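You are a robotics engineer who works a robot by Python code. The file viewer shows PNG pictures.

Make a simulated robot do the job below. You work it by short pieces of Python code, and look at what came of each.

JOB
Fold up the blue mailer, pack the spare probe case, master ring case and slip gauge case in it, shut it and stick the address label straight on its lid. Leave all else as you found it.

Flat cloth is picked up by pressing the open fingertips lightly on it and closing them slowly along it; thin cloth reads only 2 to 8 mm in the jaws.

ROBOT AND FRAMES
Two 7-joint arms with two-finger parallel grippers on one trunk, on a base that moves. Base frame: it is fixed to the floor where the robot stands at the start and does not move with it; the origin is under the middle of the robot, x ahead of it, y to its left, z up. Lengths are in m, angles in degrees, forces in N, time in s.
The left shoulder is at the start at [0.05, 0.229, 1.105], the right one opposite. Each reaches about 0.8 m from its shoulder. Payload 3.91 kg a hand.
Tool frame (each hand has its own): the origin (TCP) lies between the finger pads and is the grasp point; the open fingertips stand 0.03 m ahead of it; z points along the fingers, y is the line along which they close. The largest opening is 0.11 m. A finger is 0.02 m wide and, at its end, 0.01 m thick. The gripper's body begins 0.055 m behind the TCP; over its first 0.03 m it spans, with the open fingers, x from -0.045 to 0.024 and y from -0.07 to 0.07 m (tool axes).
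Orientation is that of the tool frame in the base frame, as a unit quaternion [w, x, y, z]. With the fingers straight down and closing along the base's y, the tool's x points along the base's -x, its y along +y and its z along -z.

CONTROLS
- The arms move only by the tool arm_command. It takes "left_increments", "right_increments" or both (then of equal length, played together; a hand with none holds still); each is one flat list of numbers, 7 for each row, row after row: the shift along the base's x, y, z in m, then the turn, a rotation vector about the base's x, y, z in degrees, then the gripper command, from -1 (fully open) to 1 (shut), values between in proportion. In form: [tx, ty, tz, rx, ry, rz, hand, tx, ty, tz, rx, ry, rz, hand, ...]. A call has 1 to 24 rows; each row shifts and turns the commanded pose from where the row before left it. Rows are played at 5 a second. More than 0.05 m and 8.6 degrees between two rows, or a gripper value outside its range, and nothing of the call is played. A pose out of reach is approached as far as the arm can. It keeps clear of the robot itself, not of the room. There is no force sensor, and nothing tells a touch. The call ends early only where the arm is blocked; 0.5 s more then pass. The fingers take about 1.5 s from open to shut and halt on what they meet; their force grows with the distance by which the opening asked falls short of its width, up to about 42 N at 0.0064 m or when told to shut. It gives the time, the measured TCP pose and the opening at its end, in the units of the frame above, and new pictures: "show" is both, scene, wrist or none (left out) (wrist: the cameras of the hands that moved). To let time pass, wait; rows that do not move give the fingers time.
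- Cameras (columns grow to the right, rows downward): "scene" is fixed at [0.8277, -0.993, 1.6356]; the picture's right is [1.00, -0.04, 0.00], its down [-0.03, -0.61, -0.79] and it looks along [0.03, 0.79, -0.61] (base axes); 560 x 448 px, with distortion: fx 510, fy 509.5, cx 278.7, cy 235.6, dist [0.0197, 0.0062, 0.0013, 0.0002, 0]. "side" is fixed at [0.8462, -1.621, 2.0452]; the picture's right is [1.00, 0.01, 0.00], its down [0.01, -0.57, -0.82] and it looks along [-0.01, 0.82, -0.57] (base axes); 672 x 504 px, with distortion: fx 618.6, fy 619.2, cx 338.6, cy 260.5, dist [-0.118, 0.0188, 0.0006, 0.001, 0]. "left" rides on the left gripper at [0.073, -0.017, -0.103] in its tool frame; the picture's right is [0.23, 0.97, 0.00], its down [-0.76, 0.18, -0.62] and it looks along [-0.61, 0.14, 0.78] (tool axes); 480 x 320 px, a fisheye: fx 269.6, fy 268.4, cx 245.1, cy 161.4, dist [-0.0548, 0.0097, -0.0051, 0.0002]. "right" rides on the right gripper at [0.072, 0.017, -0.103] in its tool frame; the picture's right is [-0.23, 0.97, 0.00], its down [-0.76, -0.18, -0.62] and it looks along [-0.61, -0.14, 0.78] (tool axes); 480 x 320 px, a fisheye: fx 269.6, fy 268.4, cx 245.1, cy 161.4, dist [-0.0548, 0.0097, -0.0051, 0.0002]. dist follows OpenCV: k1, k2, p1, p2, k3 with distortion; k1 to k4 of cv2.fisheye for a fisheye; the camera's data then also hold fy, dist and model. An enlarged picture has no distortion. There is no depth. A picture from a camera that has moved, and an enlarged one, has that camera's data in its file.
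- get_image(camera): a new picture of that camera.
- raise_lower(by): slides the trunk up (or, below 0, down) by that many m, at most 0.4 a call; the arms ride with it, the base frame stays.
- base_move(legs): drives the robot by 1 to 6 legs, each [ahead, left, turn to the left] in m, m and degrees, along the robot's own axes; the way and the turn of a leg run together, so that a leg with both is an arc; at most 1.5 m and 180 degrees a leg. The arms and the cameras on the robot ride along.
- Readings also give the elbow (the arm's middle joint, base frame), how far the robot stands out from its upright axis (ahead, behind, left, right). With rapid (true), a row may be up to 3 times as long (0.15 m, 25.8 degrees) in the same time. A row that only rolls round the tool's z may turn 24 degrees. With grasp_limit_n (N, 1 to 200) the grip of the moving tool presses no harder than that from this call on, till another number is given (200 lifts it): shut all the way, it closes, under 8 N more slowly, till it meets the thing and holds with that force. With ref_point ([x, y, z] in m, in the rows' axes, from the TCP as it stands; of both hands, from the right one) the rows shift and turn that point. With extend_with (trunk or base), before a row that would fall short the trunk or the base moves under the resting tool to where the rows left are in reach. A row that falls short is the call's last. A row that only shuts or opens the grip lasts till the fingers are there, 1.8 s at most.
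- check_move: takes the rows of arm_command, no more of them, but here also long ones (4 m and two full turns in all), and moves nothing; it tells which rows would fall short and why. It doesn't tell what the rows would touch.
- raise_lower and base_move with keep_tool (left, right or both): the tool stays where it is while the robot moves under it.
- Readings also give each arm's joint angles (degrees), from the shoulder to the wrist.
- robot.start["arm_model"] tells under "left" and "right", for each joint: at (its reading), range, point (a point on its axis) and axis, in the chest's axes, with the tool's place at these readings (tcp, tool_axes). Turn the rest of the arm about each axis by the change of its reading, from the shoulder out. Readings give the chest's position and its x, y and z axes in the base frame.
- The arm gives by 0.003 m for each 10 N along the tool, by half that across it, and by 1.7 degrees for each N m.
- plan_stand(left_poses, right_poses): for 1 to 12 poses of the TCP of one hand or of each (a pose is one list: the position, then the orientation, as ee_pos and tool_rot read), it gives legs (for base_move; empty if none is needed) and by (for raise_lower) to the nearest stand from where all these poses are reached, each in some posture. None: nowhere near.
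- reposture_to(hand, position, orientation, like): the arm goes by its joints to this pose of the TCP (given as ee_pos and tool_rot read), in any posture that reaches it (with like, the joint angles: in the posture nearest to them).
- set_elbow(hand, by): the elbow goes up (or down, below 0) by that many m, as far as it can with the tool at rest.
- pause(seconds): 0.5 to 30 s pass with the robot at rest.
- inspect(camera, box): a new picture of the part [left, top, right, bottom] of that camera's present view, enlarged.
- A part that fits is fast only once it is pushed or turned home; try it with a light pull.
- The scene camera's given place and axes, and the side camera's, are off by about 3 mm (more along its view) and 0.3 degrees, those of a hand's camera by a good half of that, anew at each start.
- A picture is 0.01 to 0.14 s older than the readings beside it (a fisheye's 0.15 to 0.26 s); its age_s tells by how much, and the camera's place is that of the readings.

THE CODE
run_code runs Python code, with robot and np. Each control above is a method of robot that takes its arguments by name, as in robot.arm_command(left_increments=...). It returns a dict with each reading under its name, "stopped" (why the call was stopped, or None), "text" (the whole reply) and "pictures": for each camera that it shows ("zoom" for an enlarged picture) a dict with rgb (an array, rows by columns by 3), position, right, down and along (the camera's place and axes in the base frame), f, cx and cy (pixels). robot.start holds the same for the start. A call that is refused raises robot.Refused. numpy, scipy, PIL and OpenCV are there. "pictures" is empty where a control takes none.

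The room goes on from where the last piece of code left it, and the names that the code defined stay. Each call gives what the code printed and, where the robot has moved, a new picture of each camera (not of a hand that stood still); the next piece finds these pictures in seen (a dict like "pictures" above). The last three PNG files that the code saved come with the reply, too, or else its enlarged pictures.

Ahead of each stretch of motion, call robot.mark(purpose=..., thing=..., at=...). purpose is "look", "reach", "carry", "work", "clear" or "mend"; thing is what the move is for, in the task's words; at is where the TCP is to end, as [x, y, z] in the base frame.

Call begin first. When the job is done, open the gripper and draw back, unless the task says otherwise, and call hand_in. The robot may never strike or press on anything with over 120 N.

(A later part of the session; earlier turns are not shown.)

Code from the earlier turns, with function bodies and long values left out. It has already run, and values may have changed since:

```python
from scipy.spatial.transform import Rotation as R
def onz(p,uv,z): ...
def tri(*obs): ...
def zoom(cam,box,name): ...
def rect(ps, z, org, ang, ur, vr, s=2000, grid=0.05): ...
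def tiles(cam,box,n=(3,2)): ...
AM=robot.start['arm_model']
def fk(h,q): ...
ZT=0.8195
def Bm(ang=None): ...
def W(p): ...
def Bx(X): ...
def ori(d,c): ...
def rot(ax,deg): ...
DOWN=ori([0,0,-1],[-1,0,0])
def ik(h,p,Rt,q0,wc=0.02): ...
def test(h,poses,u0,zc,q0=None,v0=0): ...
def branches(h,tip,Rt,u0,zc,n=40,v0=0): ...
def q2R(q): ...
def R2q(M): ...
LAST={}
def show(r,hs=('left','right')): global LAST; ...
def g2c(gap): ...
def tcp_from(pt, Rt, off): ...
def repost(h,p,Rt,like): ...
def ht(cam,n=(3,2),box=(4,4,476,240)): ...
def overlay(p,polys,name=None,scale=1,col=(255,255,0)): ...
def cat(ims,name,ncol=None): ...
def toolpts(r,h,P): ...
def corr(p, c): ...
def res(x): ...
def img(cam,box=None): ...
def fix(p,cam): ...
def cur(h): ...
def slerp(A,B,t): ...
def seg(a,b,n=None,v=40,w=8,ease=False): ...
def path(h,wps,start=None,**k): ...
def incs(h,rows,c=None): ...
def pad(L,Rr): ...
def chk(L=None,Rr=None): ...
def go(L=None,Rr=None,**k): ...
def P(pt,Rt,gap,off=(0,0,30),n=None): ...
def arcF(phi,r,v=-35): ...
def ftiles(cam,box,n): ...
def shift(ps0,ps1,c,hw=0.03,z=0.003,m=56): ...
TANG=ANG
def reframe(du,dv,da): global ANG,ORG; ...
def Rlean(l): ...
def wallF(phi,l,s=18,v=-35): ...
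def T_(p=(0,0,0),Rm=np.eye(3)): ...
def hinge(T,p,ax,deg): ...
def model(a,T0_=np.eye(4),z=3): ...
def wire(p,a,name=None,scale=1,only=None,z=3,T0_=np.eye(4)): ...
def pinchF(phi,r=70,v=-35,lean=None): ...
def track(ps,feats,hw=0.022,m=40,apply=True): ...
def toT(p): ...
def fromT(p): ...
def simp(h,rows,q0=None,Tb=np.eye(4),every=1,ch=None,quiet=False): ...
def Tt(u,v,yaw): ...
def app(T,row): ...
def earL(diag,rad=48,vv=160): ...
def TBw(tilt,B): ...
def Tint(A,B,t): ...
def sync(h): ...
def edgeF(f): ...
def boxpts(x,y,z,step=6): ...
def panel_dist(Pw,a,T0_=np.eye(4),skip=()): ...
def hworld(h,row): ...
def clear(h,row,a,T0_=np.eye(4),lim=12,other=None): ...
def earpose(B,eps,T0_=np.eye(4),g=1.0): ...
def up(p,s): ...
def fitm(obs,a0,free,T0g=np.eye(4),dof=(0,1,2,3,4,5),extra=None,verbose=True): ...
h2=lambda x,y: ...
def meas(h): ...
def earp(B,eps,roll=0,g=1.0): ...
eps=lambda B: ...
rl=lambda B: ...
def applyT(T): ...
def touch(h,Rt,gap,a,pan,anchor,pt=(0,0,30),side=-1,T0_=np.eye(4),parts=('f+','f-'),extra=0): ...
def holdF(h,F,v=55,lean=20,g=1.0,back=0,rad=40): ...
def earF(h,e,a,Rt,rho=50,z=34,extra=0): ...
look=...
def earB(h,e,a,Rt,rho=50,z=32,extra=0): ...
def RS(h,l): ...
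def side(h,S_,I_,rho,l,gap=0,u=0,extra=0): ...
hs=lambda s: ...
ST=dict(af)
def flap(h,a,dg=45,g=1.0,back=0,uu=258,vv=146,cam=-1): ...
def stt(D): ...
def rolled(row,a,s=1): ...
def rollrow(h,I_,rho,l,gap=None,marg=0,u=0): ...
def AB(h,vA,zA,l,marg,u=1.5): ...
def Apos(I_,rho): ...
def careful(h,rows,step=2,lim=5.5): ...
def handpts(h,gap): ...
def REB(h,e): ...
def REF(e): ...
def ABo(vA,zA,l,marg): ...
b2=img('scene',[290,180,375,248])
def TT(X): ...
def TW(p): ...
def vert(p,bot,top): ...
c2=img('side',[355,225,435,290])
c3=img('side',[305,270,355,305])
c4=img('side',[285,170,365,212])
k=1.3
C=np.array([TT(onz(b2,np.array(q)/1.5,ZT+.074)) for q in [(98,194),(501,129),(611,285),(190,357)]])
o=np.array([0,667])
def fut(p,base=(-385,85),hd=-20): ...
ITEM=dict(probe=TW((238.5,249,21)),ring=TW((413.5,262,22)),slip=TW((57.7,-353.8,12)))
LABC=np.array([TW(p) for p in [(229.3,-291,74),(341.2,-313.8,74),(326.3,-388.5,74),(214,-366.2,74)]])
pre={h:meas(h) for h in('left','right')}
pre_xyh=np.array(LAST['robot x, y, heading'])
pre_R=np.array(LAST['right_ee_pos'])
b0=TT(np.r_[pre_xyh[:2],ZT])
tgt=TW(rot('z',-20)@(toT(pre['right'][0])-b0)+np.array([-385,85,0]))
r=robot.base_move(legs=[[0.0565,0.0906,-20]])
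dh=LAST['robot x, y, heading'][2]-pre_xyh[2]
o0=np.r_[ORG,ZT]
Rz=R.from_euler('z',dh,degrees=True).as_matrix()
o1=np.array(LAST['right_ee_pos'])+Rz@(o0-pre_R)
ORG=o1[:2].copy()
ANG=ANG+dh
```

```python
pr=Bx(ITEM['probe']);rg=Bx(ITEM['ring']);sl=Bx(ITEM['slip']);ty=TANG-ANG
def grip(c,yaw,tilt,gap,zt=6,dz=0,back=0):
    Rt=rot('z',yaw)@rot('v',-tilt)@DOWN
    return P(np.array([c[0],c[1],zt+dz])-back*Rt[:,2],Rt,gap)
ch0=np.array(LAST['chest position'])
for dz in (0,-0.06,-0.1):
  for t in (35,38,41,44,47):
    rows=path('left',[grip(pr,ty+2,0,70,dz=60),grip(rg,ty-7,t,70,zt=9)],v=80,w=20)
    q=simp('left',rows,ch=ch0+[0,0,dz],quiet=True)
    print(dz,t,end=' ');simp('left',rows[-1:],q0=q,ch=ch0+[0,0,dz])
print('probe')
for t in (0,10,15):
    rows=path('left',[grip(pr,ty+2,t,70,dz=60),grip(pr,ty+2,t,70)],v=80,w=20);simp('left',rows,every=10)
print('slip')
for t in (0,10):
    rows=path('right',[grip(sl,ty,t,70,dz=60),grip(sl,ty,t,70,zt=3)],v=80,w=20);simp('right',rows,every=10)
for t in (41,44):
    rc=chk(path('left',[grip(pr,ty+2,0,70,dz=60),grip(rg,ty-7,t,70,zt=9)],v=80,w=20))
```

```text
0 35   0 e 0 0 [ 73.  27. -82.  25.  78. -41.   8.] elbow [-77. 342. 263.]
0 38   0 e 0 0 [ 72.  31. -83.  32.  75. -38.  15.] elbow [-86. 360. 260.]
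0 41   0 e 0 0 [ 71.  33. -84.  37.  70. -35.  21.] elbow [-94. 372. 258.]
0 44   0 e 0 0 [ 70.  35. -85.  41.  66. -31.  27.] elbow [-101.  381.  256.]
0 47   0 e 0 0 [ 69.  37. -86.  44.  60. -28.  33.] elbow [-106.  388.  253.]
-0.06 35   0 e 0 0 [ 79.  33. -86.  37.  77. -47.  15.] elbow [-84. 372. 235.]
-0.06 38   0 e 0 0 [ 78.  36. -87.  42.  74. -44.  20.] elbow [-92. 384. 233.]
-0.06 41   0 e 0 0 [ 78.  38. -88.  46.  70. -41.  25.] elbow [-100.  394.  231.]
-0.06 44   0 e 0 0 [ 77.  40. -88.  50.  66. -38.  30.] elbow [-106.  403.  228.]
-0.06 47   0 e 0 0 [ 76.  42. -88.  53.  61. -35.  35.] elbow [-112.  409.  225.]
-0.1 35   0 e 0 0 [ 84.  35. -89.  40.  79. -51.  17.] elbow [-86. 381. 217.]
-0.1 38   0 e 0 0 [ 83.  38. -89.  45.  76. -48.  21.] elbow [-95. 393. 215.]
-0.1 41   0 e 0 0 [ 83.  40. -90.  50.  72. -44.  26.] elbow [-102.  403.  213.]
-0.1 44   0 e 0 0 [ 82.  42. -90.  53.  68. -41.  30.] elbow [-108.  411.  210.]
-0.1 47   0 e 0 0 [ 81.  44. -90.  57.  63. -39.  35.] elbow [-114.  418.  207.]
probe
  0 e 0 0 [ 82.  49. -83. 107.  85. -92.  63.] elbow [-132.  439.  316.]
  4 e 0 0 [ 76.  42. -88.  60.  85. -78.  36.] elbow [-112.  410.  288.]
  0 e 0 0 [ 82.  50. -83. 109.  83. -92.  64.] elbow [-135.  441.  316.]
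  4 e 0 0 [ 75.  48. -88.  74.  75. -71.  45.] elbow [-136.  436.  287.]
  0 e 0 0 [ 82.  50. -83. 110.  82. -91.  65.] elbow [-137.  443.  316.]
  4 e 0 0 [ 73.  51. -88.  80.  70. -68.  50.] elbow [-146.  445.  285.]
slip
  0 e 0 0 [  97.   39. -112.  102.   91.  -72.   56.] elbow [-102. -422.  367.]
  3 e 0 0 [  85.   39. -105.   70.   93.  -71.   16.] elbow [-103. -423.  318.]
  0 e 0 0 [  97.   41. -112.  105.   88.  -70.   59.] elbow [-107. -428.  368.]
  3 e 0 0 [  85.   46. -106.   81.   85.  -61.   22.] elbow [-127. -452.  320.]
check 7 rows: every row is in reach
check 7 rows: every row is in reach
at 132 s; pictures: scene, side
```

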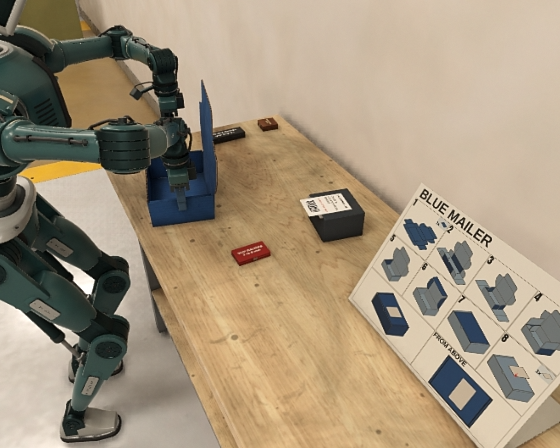

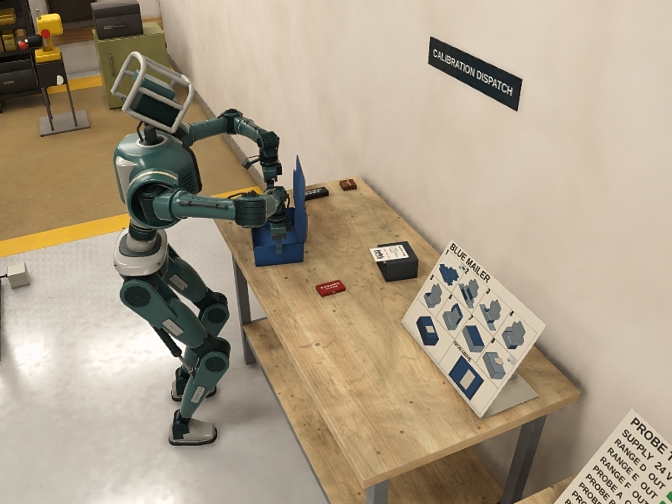

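```python
def smooth(h,wps,start=None,v=42,w=8,rounds=2,cut=0.25):
    # corner-cutting path through waypoints, even rows
    a=start or cur(h);pts=[(np.array(x[0],float),x[1],x[2]) for x in [a]+list(wps)]
    for _ in range(rounds):
        n=[pts[0]]
        for i in range(len(pts)-1):
            A,B=pts[i],pts[i+1]
            for t in (cut,1-cut):
                if (i==0 and t==cut) or (i==len(pts)-2 and t!=cut): continue
                n.append((A[0]+(B[0]-A[0])*t,slerp(A[1],B[1],t),A[2]+(B[2]-A[2])*t))
        pts=n+[pts[-1]]
    c=np.r_[0,np.cumsum([max(np.linalg.norm(B[0]-A[0])/v,np.degrees(R.from_matrix(B[1]@A[1].T).magnitude())/w,1e-6) for A,B in zip(pts[:-1],pts[1:])])]
    N=int(np.ceil(c[-1]));o=[]
    for s in np.linspace(0,c[-1],N+1)[1:]:
        i=min(np.searchsorted(c,s-1e-9)-1,len(pts)-2);t=(s-c[i])/(c[i+1]-c[i]);A,B=pts[i],pts[i+1]
        o.append((A[0]+(B[0]-A[0])*t,slerp(A[1],B[1],t),A[2]+(B[2]-A[2])*t))
    return o
Lr=smooth('left',[P((10,290,120),rot('z',8)@DOWN,70),P((150,325,100),rot('z',ty+2)@DOWN,70),grip(pr,ty+2,0,70,dz=45)])
c=cur('right')
Rr=[(c[0],c[1],g2c(34))]
Rr+=smooth('right',[P((1.6,-122.7,115),DOWN,34),P((10,-285,115),rot('z',6)@DOWN,74),P((135,-293,90),rot('z',ty)@DOWN,74),grip(sl,ty,0,74,zt=3,dz=45)],start=Rr[-1])
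for h,rows in(('left',Lr),('right',Rr)):
    for i,row in enumerate(rows): print(h,i,np.round(row[0]),round((1-row[2])*55),clear(h,row,ST,lim=20))
rc=chk(Lr,Rr)
```

```text
left 0 [  4. 190. 150.] 64 []
left 1 [  6. 230. 150.] 67 []
left 2 [ 18. 267. 149.] 69 []
left 3 [ 46. 294. 145.] 70 []
left 4 [ 82. 308. 140.] 70 []
left 5 [120. 318. 132.] 70 []
left 6 [153. 327. 115.] 70 []
left 7 [172. 334.  81.] 70 []
right 0 [   2. -123.   79.] 34 ['f+-EFr 15', 'f+-EBr 15', 'f+-Sr 18', 'f+-Ir 12', 'f--EFr 16', 'f--EBr 16', 'f--Sr 13', 'f--Ir 19']
right 1 [   2. -124.  118.] 34 ['f+-Ir 15', 'f--Sr 18']
right 2 [   3. -154.  141.] 42 []
right 3 [   5. -193.  145.] 51 []
right 4 [   9. -232.  145.] 61 []
right 5 [  26. -267.  142.] 69 []
right 6 [  58. -288.  135.] 74 []
right 7 [  97. -291.  127.] 74 []
right 8 [ 133. -293.  111.] 74 []
right 9 [ 152. -295.   78.] 74 []
check 10 rows: every row is in reach
at 132 s; pictures: scene, side
```

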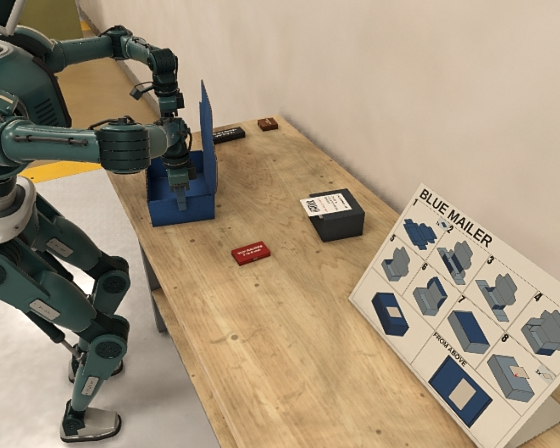

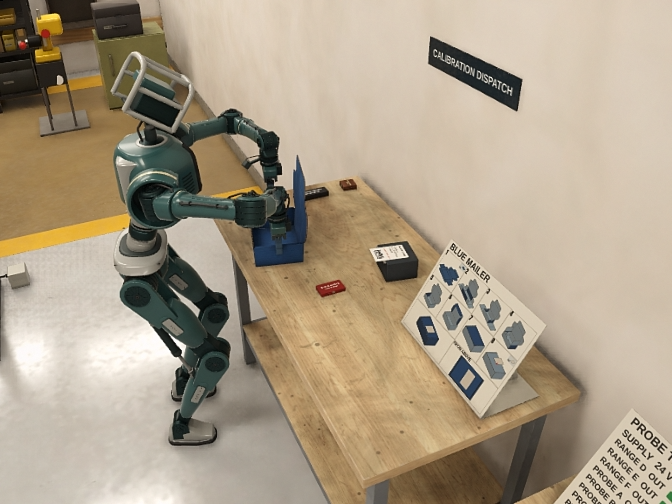

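```python
c=cur('right')
Rr=[(c[0],c[1],g2c(34))]*2+[P((1.6,-122.7,75),DOWN,34),P((1.6,-124,105),DOWN,34)]
Rr+=smooth('right',[P((3,-150,120),DOWN,44),P((10,-285,115),rot('z',6)@DOWN,74),P((135,-293,90),rot('z',ty)@DOWN,74),grip(sl,ty,0,74,zt=3,dz=45)],start=Rr[-1])
Lr=smooth('left',[P((10,290,120),rot('z',8)@DOWN,70),P((150,325,100),rot('z',ty+2)@DOWN,70),grip(pr,ty+2,0,70,dz=45)],v=30)
print(len(Lr),len(Rr))
robot.mark(purpose='reach',thing='spare probe case (left hand) and slip gauge case (right hand)',at=[float(x) for x in W(grip(pr,ty+2,0,70)[0])])
r=go(Lr,Rr)
def casew(c,yaw,l,w,hh,z0=0):
    Rz=rot('z',yaw);o=[]
    cs=[np.array([c[0],c[1],0])+Rz@np.array([a*l/2,b*w/2,0]) for a,b in[(-1,-1),(1,-1),(1,1),(-1,1),(-1,-1)]]
    for z in(z0,z0+hh): o.append([W(x+[0,0,z]) for x in cs])
    for x in cs[:4]: o.append([W(x+[0,0,z0]),W(x+[0,0,z0+hh])])
    return o
def items(): return casew(pr,ty+2,142,45,21)+casew(rg,ty-7,57,51,22)+casew(sl,ty,85,50,12)
pl=img('left');prr=img('right');ps=img('scene',[130,90,330,250]);pd=img('side',[240,150,400,290])
cat([overlay(pl,items(),None,1.8),overlay(prr,items(),None,1.8),overlay(ps,items(),None,1.5),wire(pd,ST,scale=1.25)],'a.png',2)
```

```text
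11 12
t 135.8 stopped None
  l tcp [170.7 333.1  82.6] tip [170.8 333.   52.6] z [ 0. -0. -1.] x [-0.96 -0.29 -0.  ] gap 70.1 [ 77.  44. -81.  64.  82. -86.  37.]
  r tcp [ 153.6 -295.3   77.5] tip [ 153.6 -295.3   47.5] z [-0.  0. -1.] x [-0.97 -0.26 -0.  ] gap 74.6 [  94.   40. -111.   73.   98.  -73.   16.]
   err left [-1.3 -0.5  1.6] [-0.2 -0.1  0. ]
   err right [ 1.2  0.1 -0.5] [0.1 0.  0.3]
at 136 s; pictures: scene, right, left, side, a.png
```

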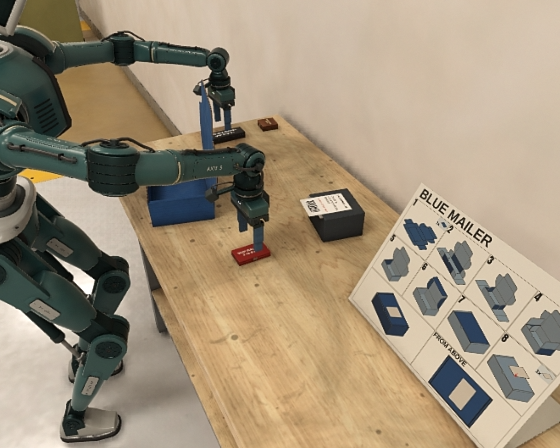

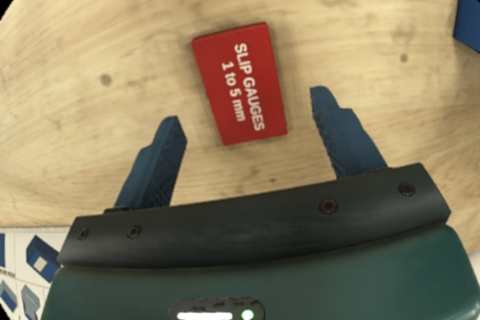

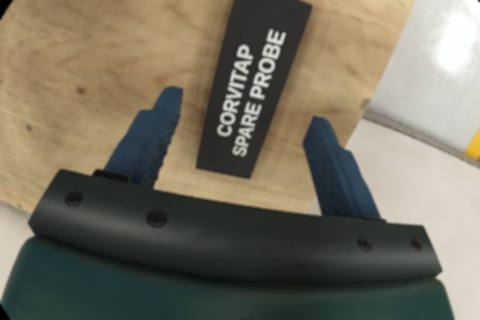

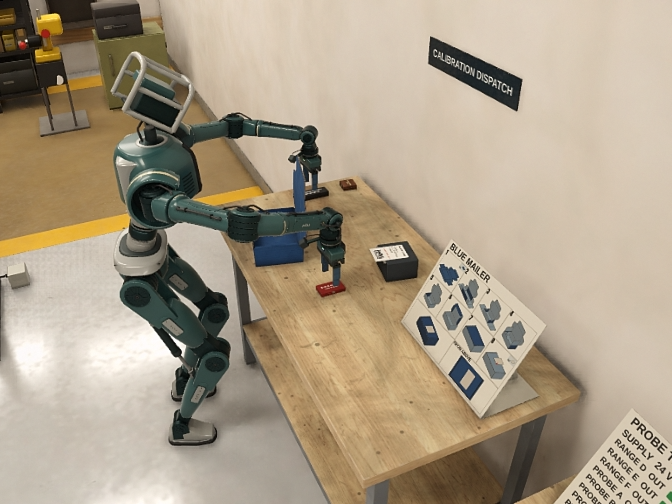

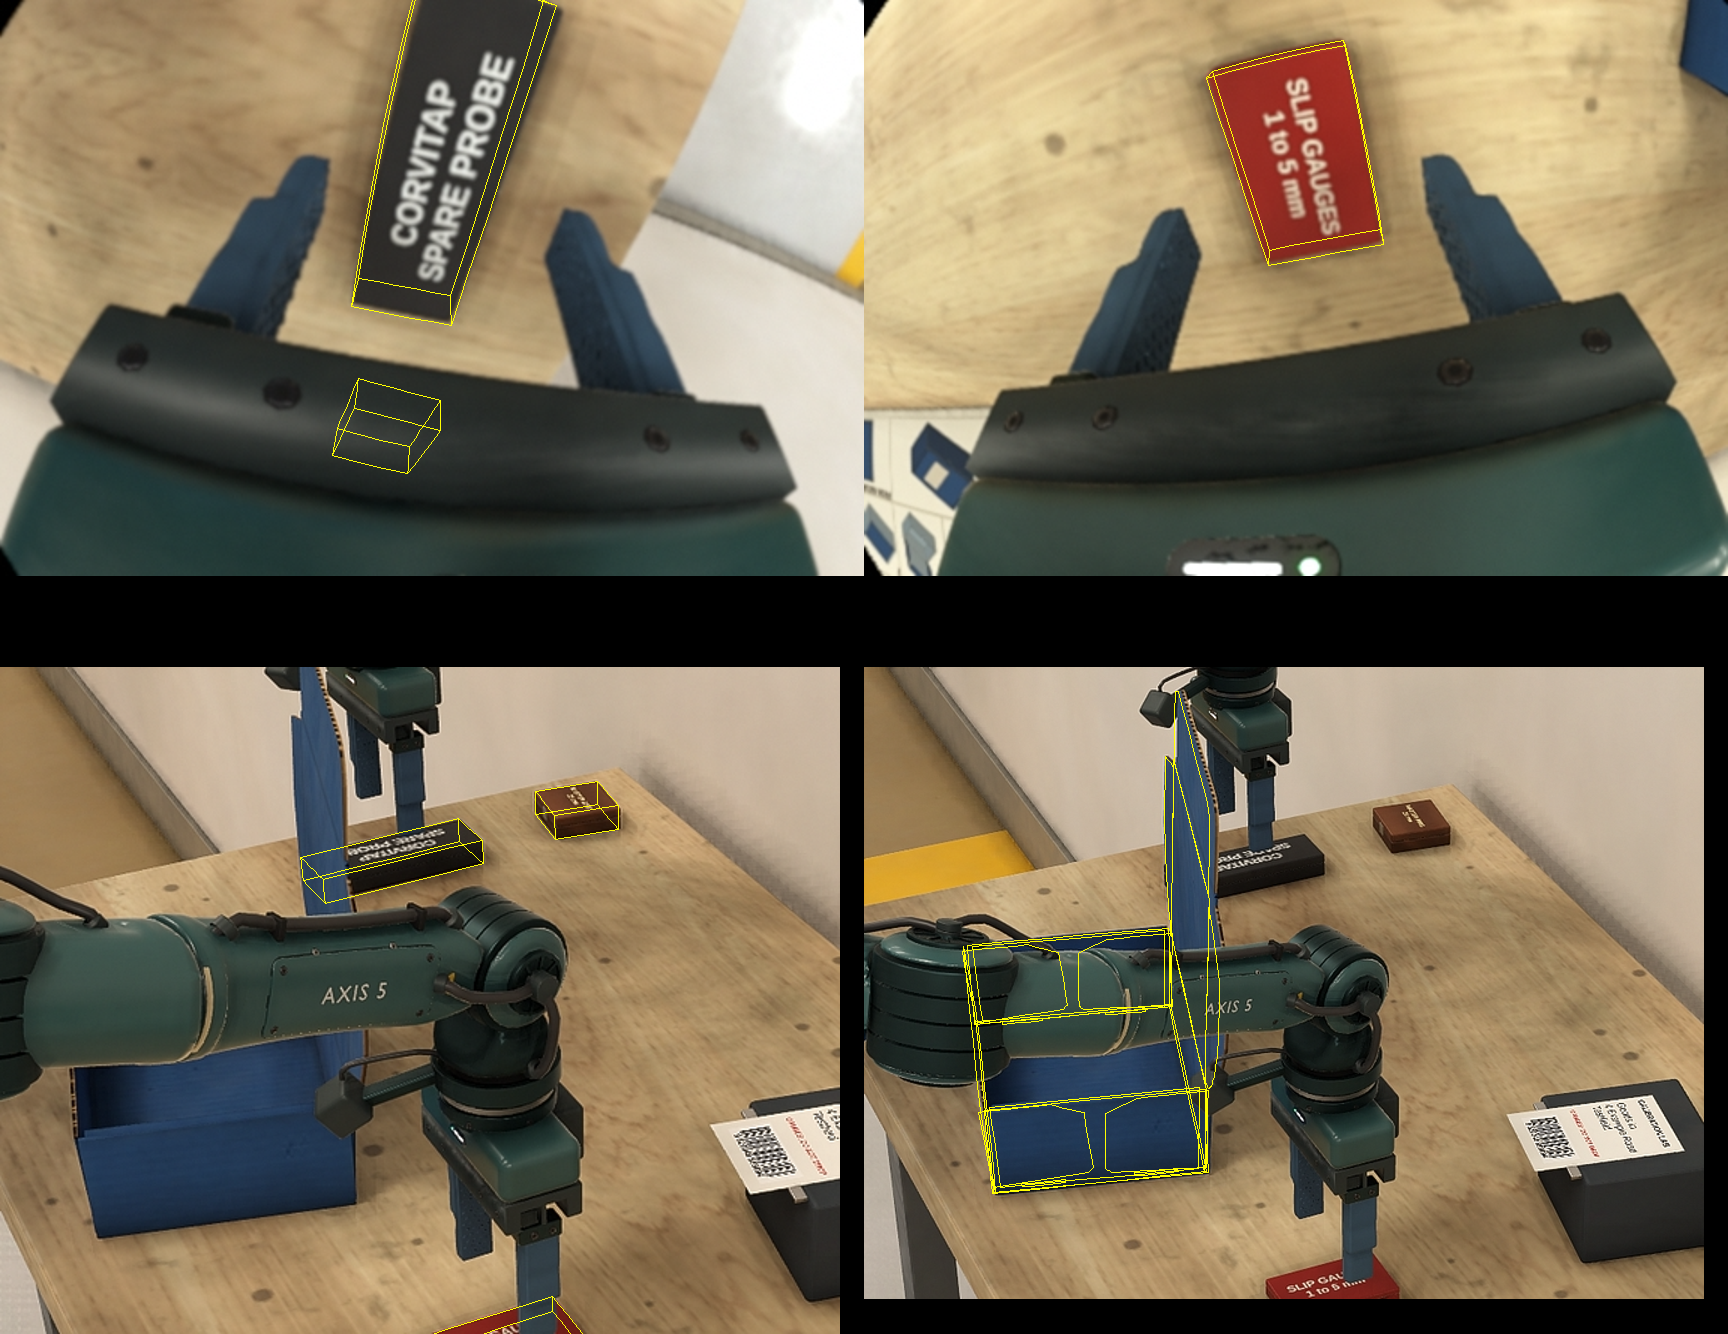

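```python
print(np.round([Bx(onz(pl,np.array(q)/1.8,ZT+.021)) for q in [(562,6),(452,321),(353,302)]],1))
gl=grip(pr,ty+2,0,60,zt=6);gr=grip(sl,ty,0,66,zt=3)
Lr=path('left',[grip(pr,ty+2,0,62,dz=14),gl]);Rr=path('right',[grip(sl,ty,0,68,zt=3,dz=14),gr])
robot.mark(purpose='reach',thing='spare probe case (left hand) and slip gauge case (right hand)',at=[float(x) for x in W(gl[0])])
r=go(Lr+[gl,(gl[0],gl[1],1.0)],Rr+[gr,(gr[0],gr[1],1.0)],grasp_limit_n=30)
```

```text
[[ 96.7 336.4  21. ]
 [231.2 375.1  21. ]
 [243.7 332.2  21. ]]
t 138.1 stopped None
  l tcp [170.  334.7  36.9] tip [170.1 334.5   6.9] z [ 0. -0. -1.] x [-0.96 -0.29 -0.  ] gap 44.8 [ 73.  42. -81.  61.  81. -82.  36.]
  r tcp [ 153.3 -295.6   32. ] tip [ 153.4 -295.5    2. ] z [ 0.  0. -1.] x [-0.97 -0.26 -0.  ] gap 49.4 [  90.   38. -114.   70.   98.  -68.   15.]
   err left [-2.   1.1  0.9] [-0.2 -0.2  0.2]
   err right [ 1.  -0.1 -1. ] [ 0.2 -0.1  0.2]
at 138 s; pictures: scene, right, left, side
```

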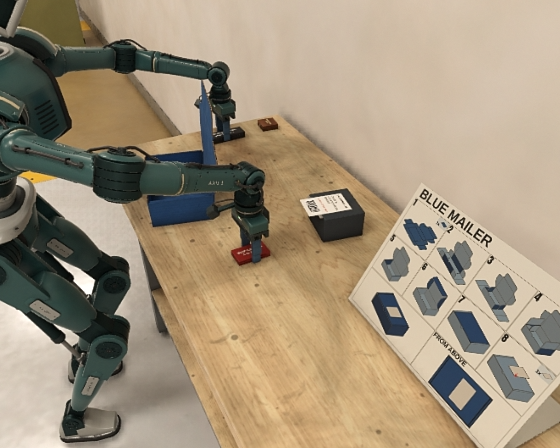

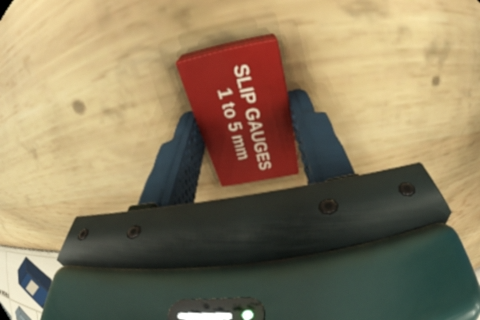

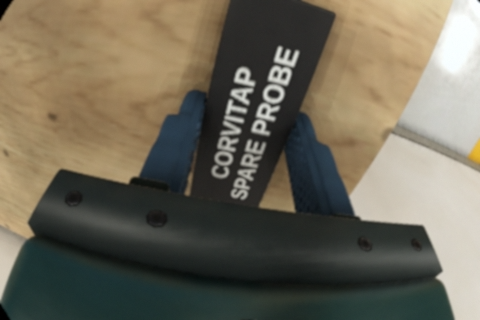

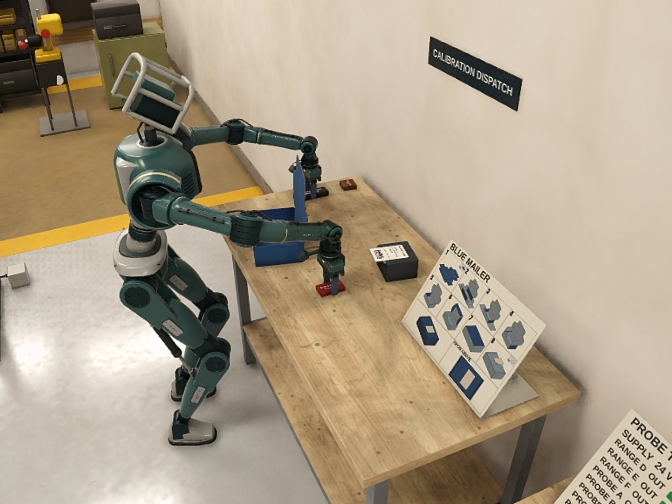

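```python
def boxclear(row,lwh,off,a=None,Rrel=np.eye(3)):
    # clearance of a held case: off = case centre in box axes relative to TCP at orientation Rrel (tool frame)
    pts=boxpts((-lwh[0]/2,lwh[0]/2),(-lwh[1]/2,lwh[1]/2),(-lwh[2]/2,lwh[2]/2),6)@Rrel.T+off
    Pw=pts@row[1].T+row[0];d=panel_dist(Pw,a or ST);k=min(d,key=d.get);return '%s %.0f zmin %.0f'%(k,d[k],Pw[:,2].min())
Lr=smooth('left',[P((160,330,60),rot('z',ty+2)@DOWN,0),P((-14,300,112),DOWN,0),P((-10,90,112),DOWN,0),P((-2,66,100),DOWN,0)],v=40)
for i,row in enumerate(Lr): print(i,np.round(row[0]),clear('left',row,ST,lim=20),boxclear(row,(140,45,21),np.array([0,0,25.5])))
simp('left',Lr,every=4)
rc=robot.check_move(left_increments=incs('left',Lr)[0]);print(rc['text'])
```

```text
0 [160. 330.  73.] [] Dl 137 zmin 37
1 [128. 325.  96.] [] Dl 125 zmin 60
2 [ 92. 318. 110.] [] Dl 123 zmin 74
3 [ 54. 312. 122.] [] Dl 118 zmin 86
4 [ 20. 293. 132.] [] Dl 98 zmin 96
5 [ -3. 262. 139.] [] Dl 67 zmin 103
6 [-12. 223. 142.] [] Dl 40 zmin 106
7 [-12. 183. 142.] [] Dl 28 zmin 106
8 [-11. 143. 142.] [] Dl 26 zmin 106
9 [ -9. 103. 140.] [] L 25 zmin 104
10 [ -2.  66. 130.] [] L 17 zmin 94
  0 e 0 0 [ 76.  46. -82.  68.  82. -85.  39.] elbow [-124.  425.  291.]
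  4 e 0 0 [ 83.  66. -85. 111.  87. -89.  49.] elbow [-205.  492.  326.]
  8 e 0 0 [ 89.  46. -91. 118.  89. -89.  73.] elbow [-118.  424.  339.]
  10 e 0 0 [ 90.  31. -95. 111.  89. -86.  80.] elbow [-72. 357. 342.]
every row is in reach
at 138 s; pictures: scene, side
```

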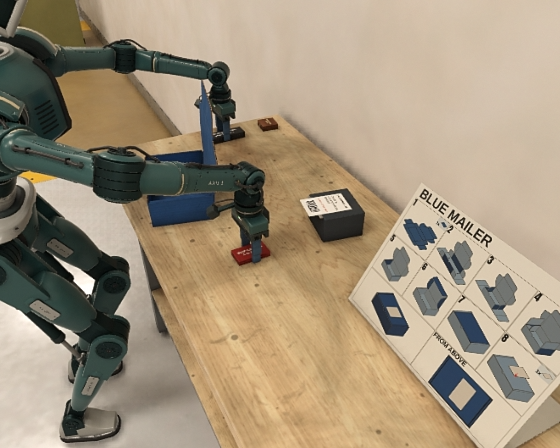

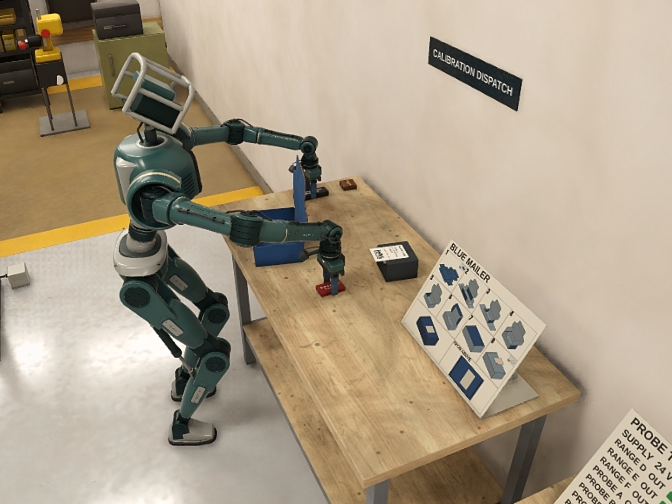

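```python
robot.mark(purpose='carry',thing='spare probe case',at=[float(x) for x in W((3,66,38.5))])
r=go(Lr,None)
m=meas('left')
pl=img('left');ps=img('scene',[120,110,260,240]);pd=img('side',[220,170,340,280])
ex=casew(m[0]+[-2,0,0],0,140,45,21,z0=m[0][2]-36)
def both(p,s,a=None,ex=[]): return overlay(p,[[W(x) for x in v[1]] for k,v in model(a or ST).items() if k[0] not in 'Es']+ex,None,s)
cat([both(pl,1.8,ex=ex),up(pl,1.8),both(ps,1.5,ex=ex),both(pd,1.25,ex=ex)],'a.png',2)
```

```text
t 140.8 stopped None
  l tcp [ -4.3  65.5 132.4] tip [ -4.2  65.5 102.4] z [ 0. -0. -1.] x [-1.   -0.01 -0.  ] gap 44.8 [ 80.  30. -82. 111.  83. -96.  80.]
  r tcp [ 153.5 -295.4   32. ] tip [ 153.5 -295.3    2. ] z [ 0.  0. -1.] x [-0.97 -0.26 -0.  ] gap 49.4 [  90.   38. -114.   70.   99.  -68.   15.]
   err left [-2.3 -0.5  2.4] [-0.  -0.2  0.3]
at 141 s; pictures: scene, left, side, a.png
```

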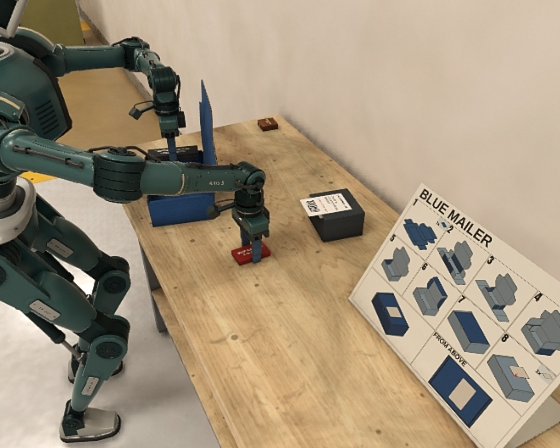

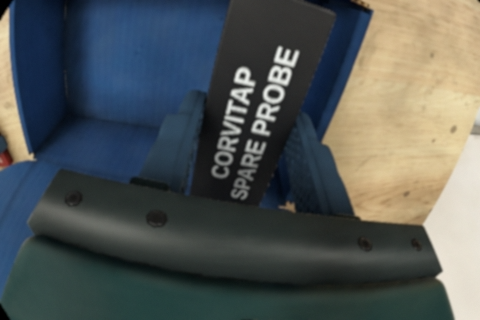

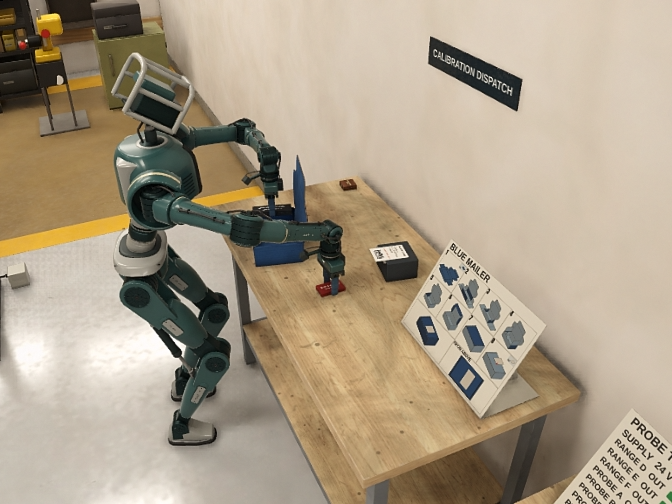

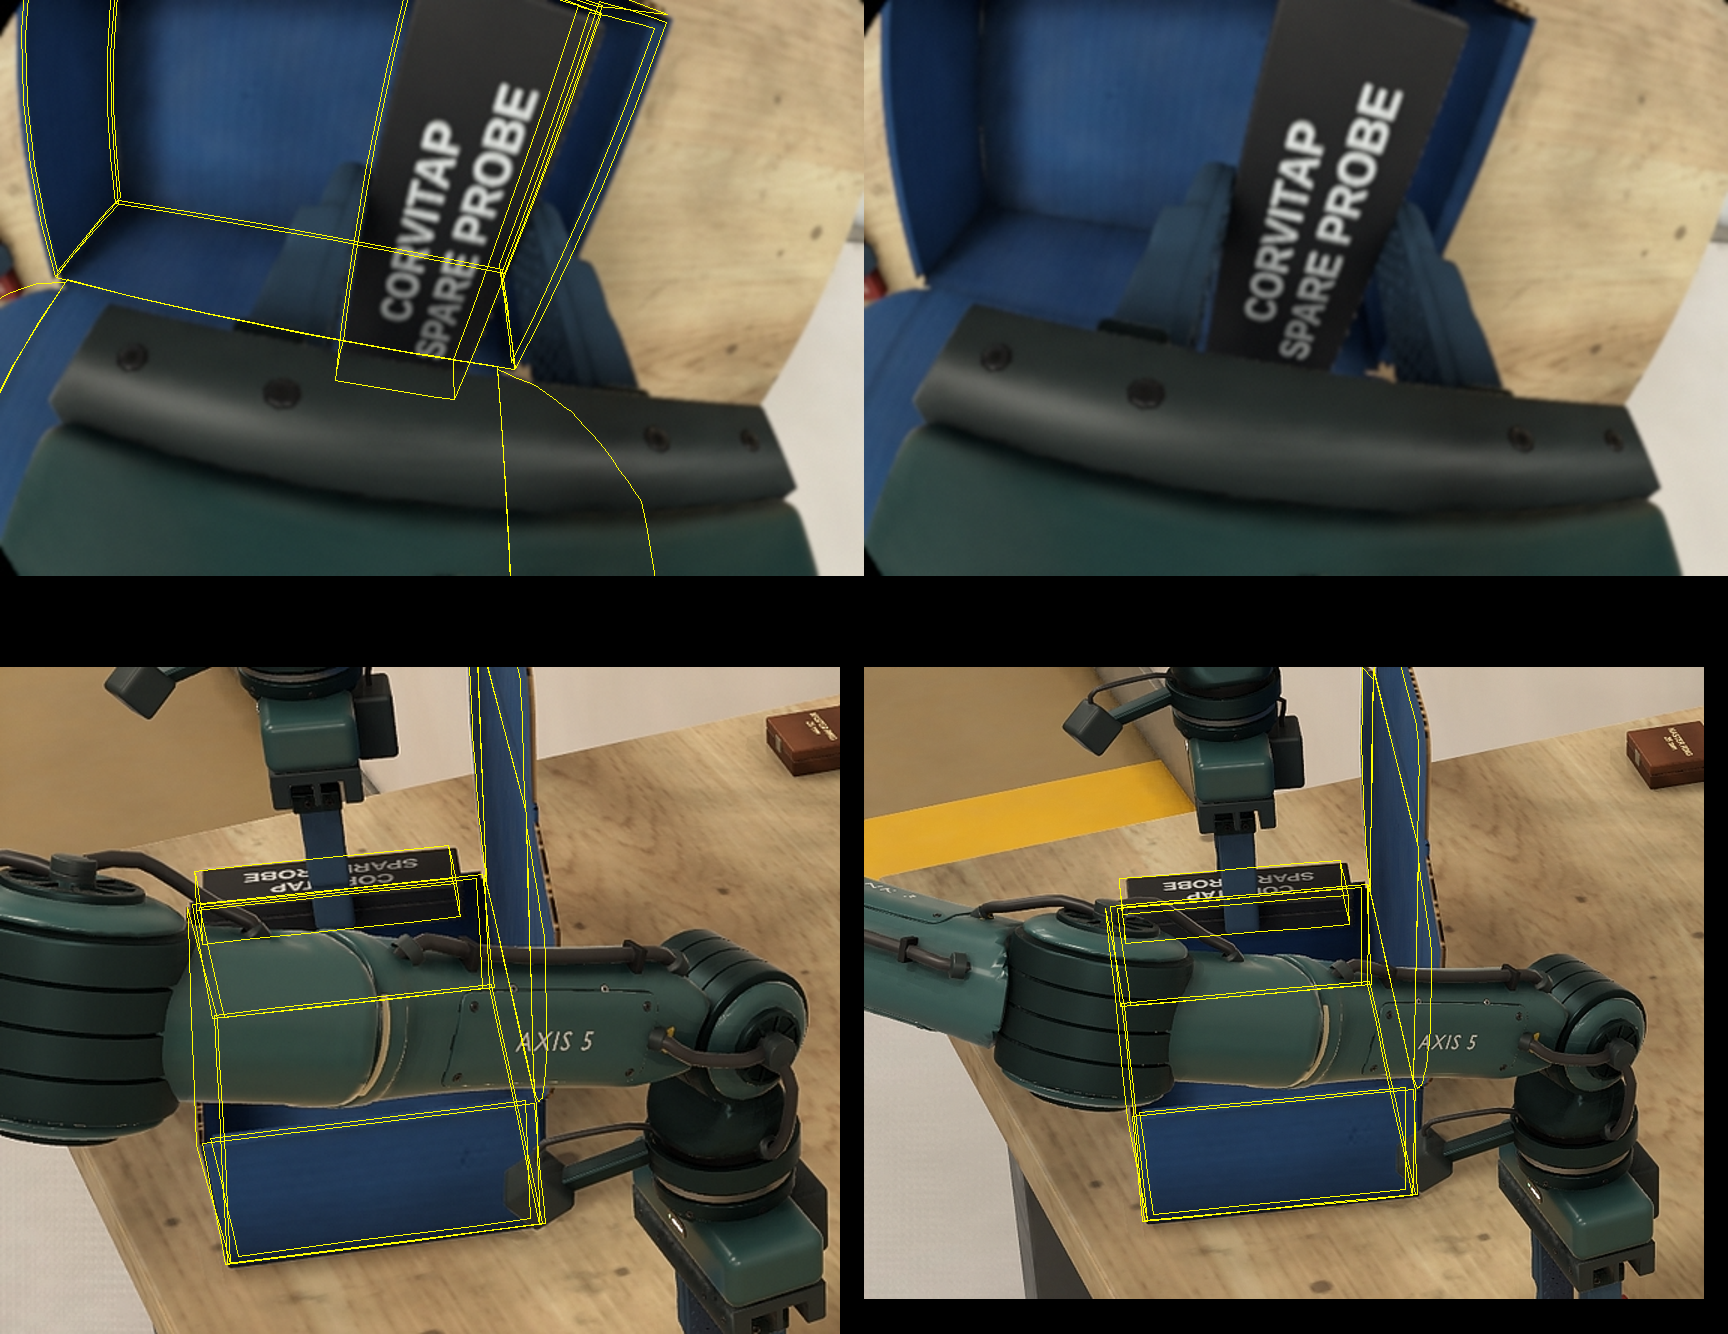

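```python
Lr=path('left',[P((0,66,62),DOWN,0),P((2,66,30),DOWN,0),P((3,66,14),DOWN,0),P((3,66,8.5),DOWN,0)])
r=go(Lr+[Lr[-1],P((3,66,8.5),DOWN,54)],None)
pl=img('left');up(pl,2).save('a.png')
rgp=grip(rg,ty-7,38,72,zt=9)
Rt=rgp[1]
wp=[P((3,66,100),DOWN,54),P((0,110,122),rot('v',-4)@DOWN,58),P((20,300,120),rot('z',4)@rot('v',-16)@DOWN,72),P((200,370,95),rot('z',ty-7)@rot('v',-34)@DOWN,72),grip(rg,ty-7,38,72,zt=9,back=55)]
L0=path('left',[P((3,66,40),DOWN,54),P((3,66,78),DOWN,54)])
Lr=L0+smooth('left',wp,start=L0[-1],v=44)
for i,row in enumerate(Lr): print(i,np.round(row[0]),clear('left',row,ST,lim=20))
simp('left',Lr,every=4)
```

```text
t 142.2 stopped None
  l tcp [ 1.9 66.7 39.8] tip [ 2.1 66.6  9.8] z [ 0.01 -0.   -1.  ] x [-1.   -0.   -0.01] gap 54.1 [ 71.  30. -89. 106.  71. -86.  77.]
  r tcp [ 153.1 -295.6   32. ] tip [ 153.2 -295.4    2. ] z [ 0.  0. -1.] x [-0.97 -0.26 -0.  ] gap 49.4 [  90.   38. -114.   70.   98.  -67.   15.]
   err left [-1.1  0.7  1.3] [-0.1 -0.3  0.2]
0 [ 3. 66. 70.] ['f+-EFl 13', 'f+-EBl 13', 'f+-Sl 14', 'f+-Il 9']
1 [  3.  66. 108.] ['f+-Il 15']
2 [  1.  86. 140.] []
3 [  0. 126. 149.] []
4 [  2. 167. 150.] []
5 [  5. 208. 150.] []
6 [ 13. 248. 149.] []
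7 [ 32. 285. 146.] []
8 [ 61. 313. 141.] []
9 [ 96. 333. 135.] []
10 [134. 347. 128.] []
11 [172. 360. 119.] []
12 [211. 371. 107.] []
13 [248. 378.  92.] []
14 [286. 384.  76.] []
  0 e 0 0 [ 75.  30. -89. 107.  76. -88.  78.] elbow [-80. 355. 275.]
  4 e 0 0 [ 90.  51. -91. 122.  82. -87.  73.] elbow [-137.  444.  345.]
  8 e 0 0 [ 88.  72. -93. 116.  71. -73.  53.] elbow [-232.  506.  339.]
  12 e 0 0 [ 80.  58. -90.  84.  62. -53.  44.] elbow [-170.  470.  313.]
  14 e 0 0 [ 76.  44. -88.  58.  66. -44.  32.] elbow [-120.  419.  288.]
at 142 s; pictures: scene, left, side, a.png
```

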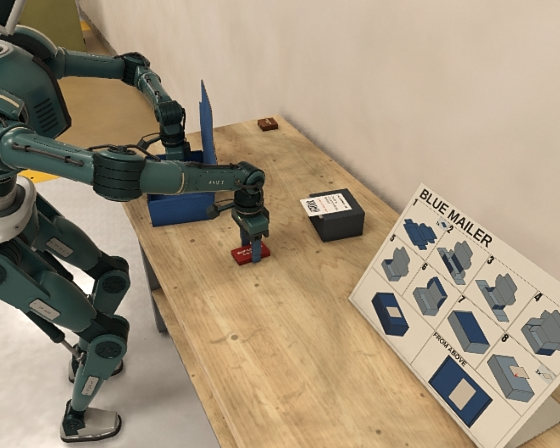

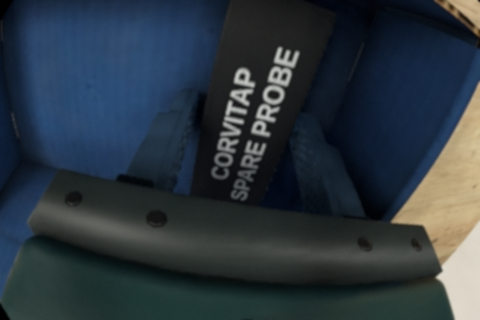

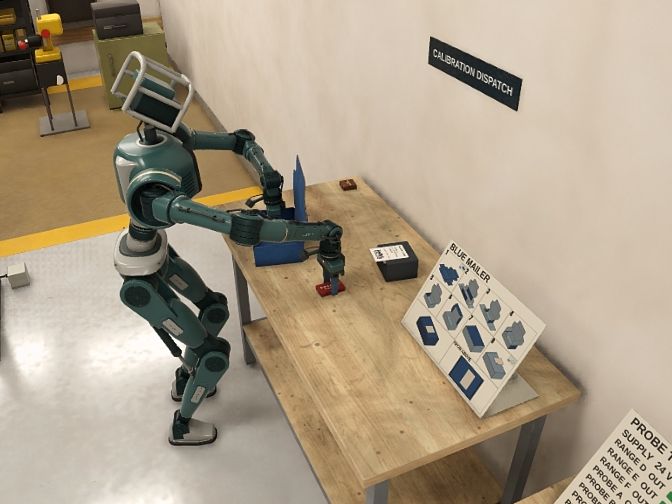

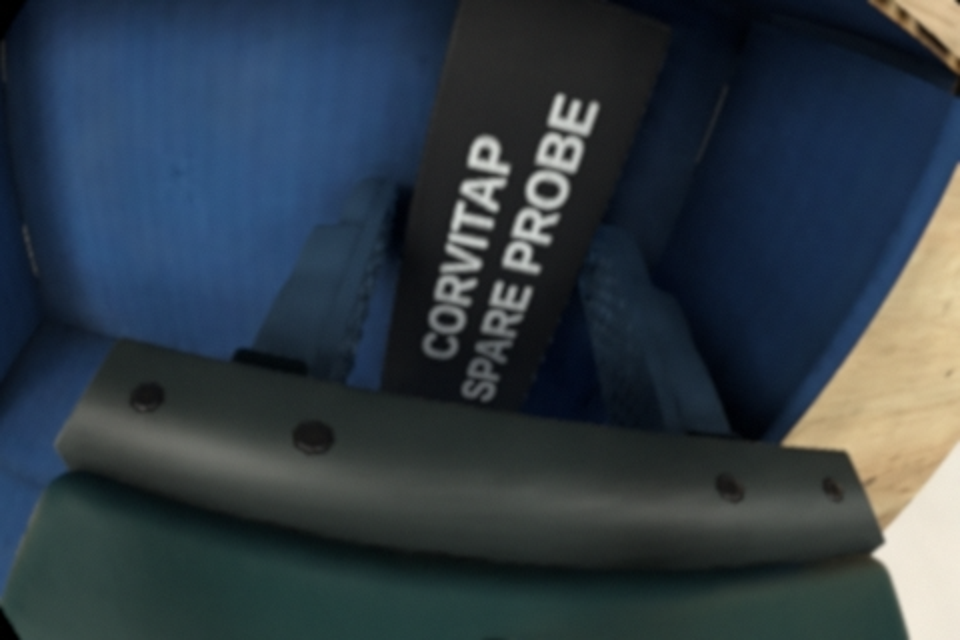

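```python
robot.mark(purpose='reach',thing='master ring case',at=[float(x) for x in W(rgp[0])])
r=go(Lr,None)
pl=img('left');ps=img('scene',[200,70,320,170])
ex=casew(rg,ty-7,57,51,22)
cat([overlay(pl,ex,None,1.8),overlay(ps,ex,None,1.5)],'a.png',2)
```

```text
t 145.7 stopped None
  l tcp [283.2 385.6  78.5] tip [301.4 388.1  54.8] z [ 0.61  0.08 -0.79] x [-0.78 -0.1  -0.61] gap 71.7 [ 72.  45. -79.  58.  62. -47.  30.]
  r tcp [ 153.2 -295.6   32. ] tip [ 153.3 -295.5    2. ] z [ 0.  0. -1.] x [-0.97 -0.26 -0.  ] gap 49.4 [  90.   38. -114.   70.   98.  -67.   15.]
   err left [-2.8  1.6  2.5] [ 0.1  0.2 -0.2]
at 146 s; pictures: scene, left, side, a.png
```

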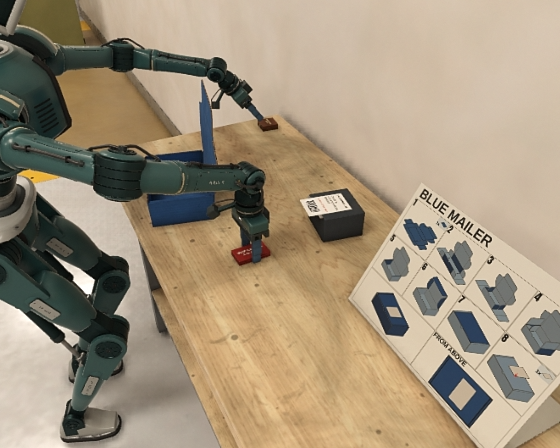

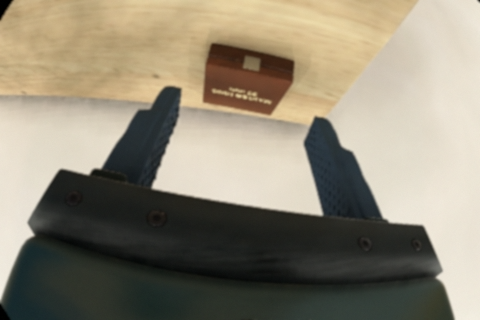

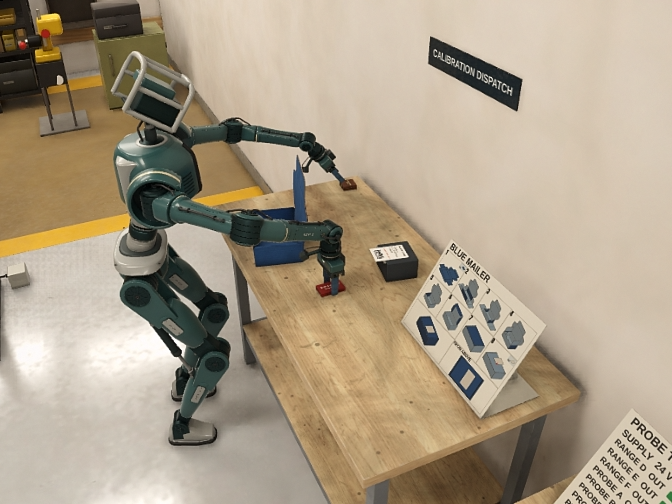

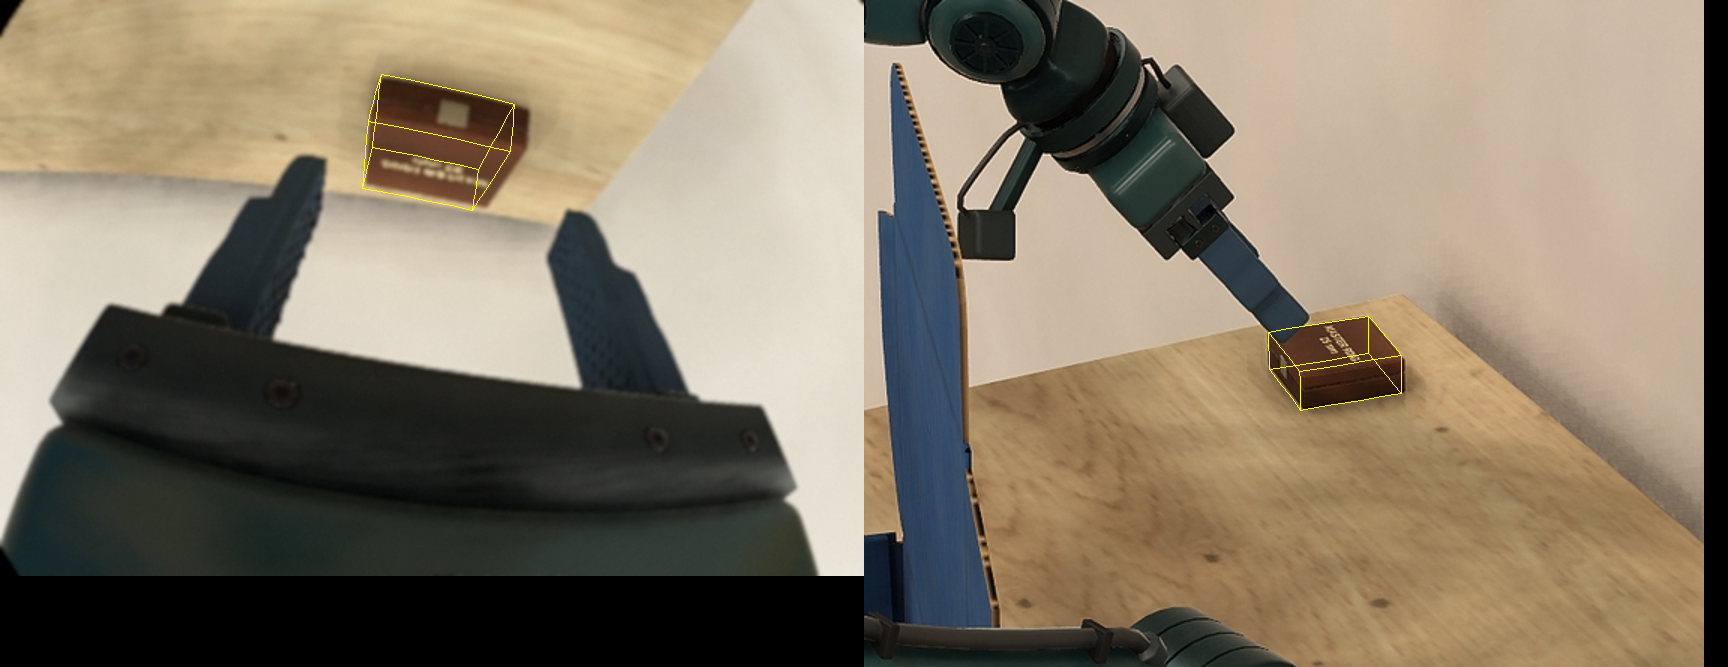

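```python
C=np.array([Bx(onz(pl,np.array(q)/1.8,ZT+z)) for q,z in [((381,77),0),((530,110),0),((369,121),.022),((527,156),.022),((363,186),.022),((487,209),.022)]]);print(np.round(C,1))
d=C[1]-C[0];print(np.linalg.norm(d),np.degrees(np.arctan2(-d[0],d[1])),ty-7)
yw=ty-7;e1=rot('z',yw)[:,0];e2=rot('z',yw)[:,1]
rg2=rg+3.0*e2
tipc=rg2+6*e1
rows=path('left',[grip(tipc,yw,38,76,zt=9,back=28),grip(tipc,yw,38,74,zt=9,back=8),grip(tipc,yw,38,72,zt=9)])
r=go(rows+[rows[-1],(rows[-1][0],rows[-1][1],1.0)],None)
pl=img('left');ps=img('scene',[220,85,310,155])
ex=casew(rg2,yw,57,57,22)
cat([overlay(pl,ex,None,1.8),overlay(ps,ex,None,1.5)],'a.png',2)
```

```text
[[314.5 362.4   0. ]
 [306.4 419.4   0. ]
 [312.7 362.4  22. ]
 [305.4 419.   22. ]
 [366.9 369.6  22. ]
 [357.5 425.5  22. ]]
57.53967875424913 8.08853664512403 7.903301346710494
t 147.6 stopped None
  l tcp [322.9 392.3  33.6] tip [341.2 394.9  10. ] z [ 0.61  0.09 -0.79] x [-0.78 -0.11 -0.62] gap 57.8 [ 70.  29. -75.  28.  71. -39.  10.]
  r tcp [ 153.3 -295.6   32. ] tip [ 153.4 -295.5    2. ] z [ 0.  0. -1.] x [-0.97 -0.26 -0.  ] gap 49.4 [  90.   38. -114.   70.   98.  -67.   15.]
   err left [-2.2 -0.1  1. ] [ 0.  -0.1  0. ]
at 148 s; pictures: scene, left, side, a.png
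```

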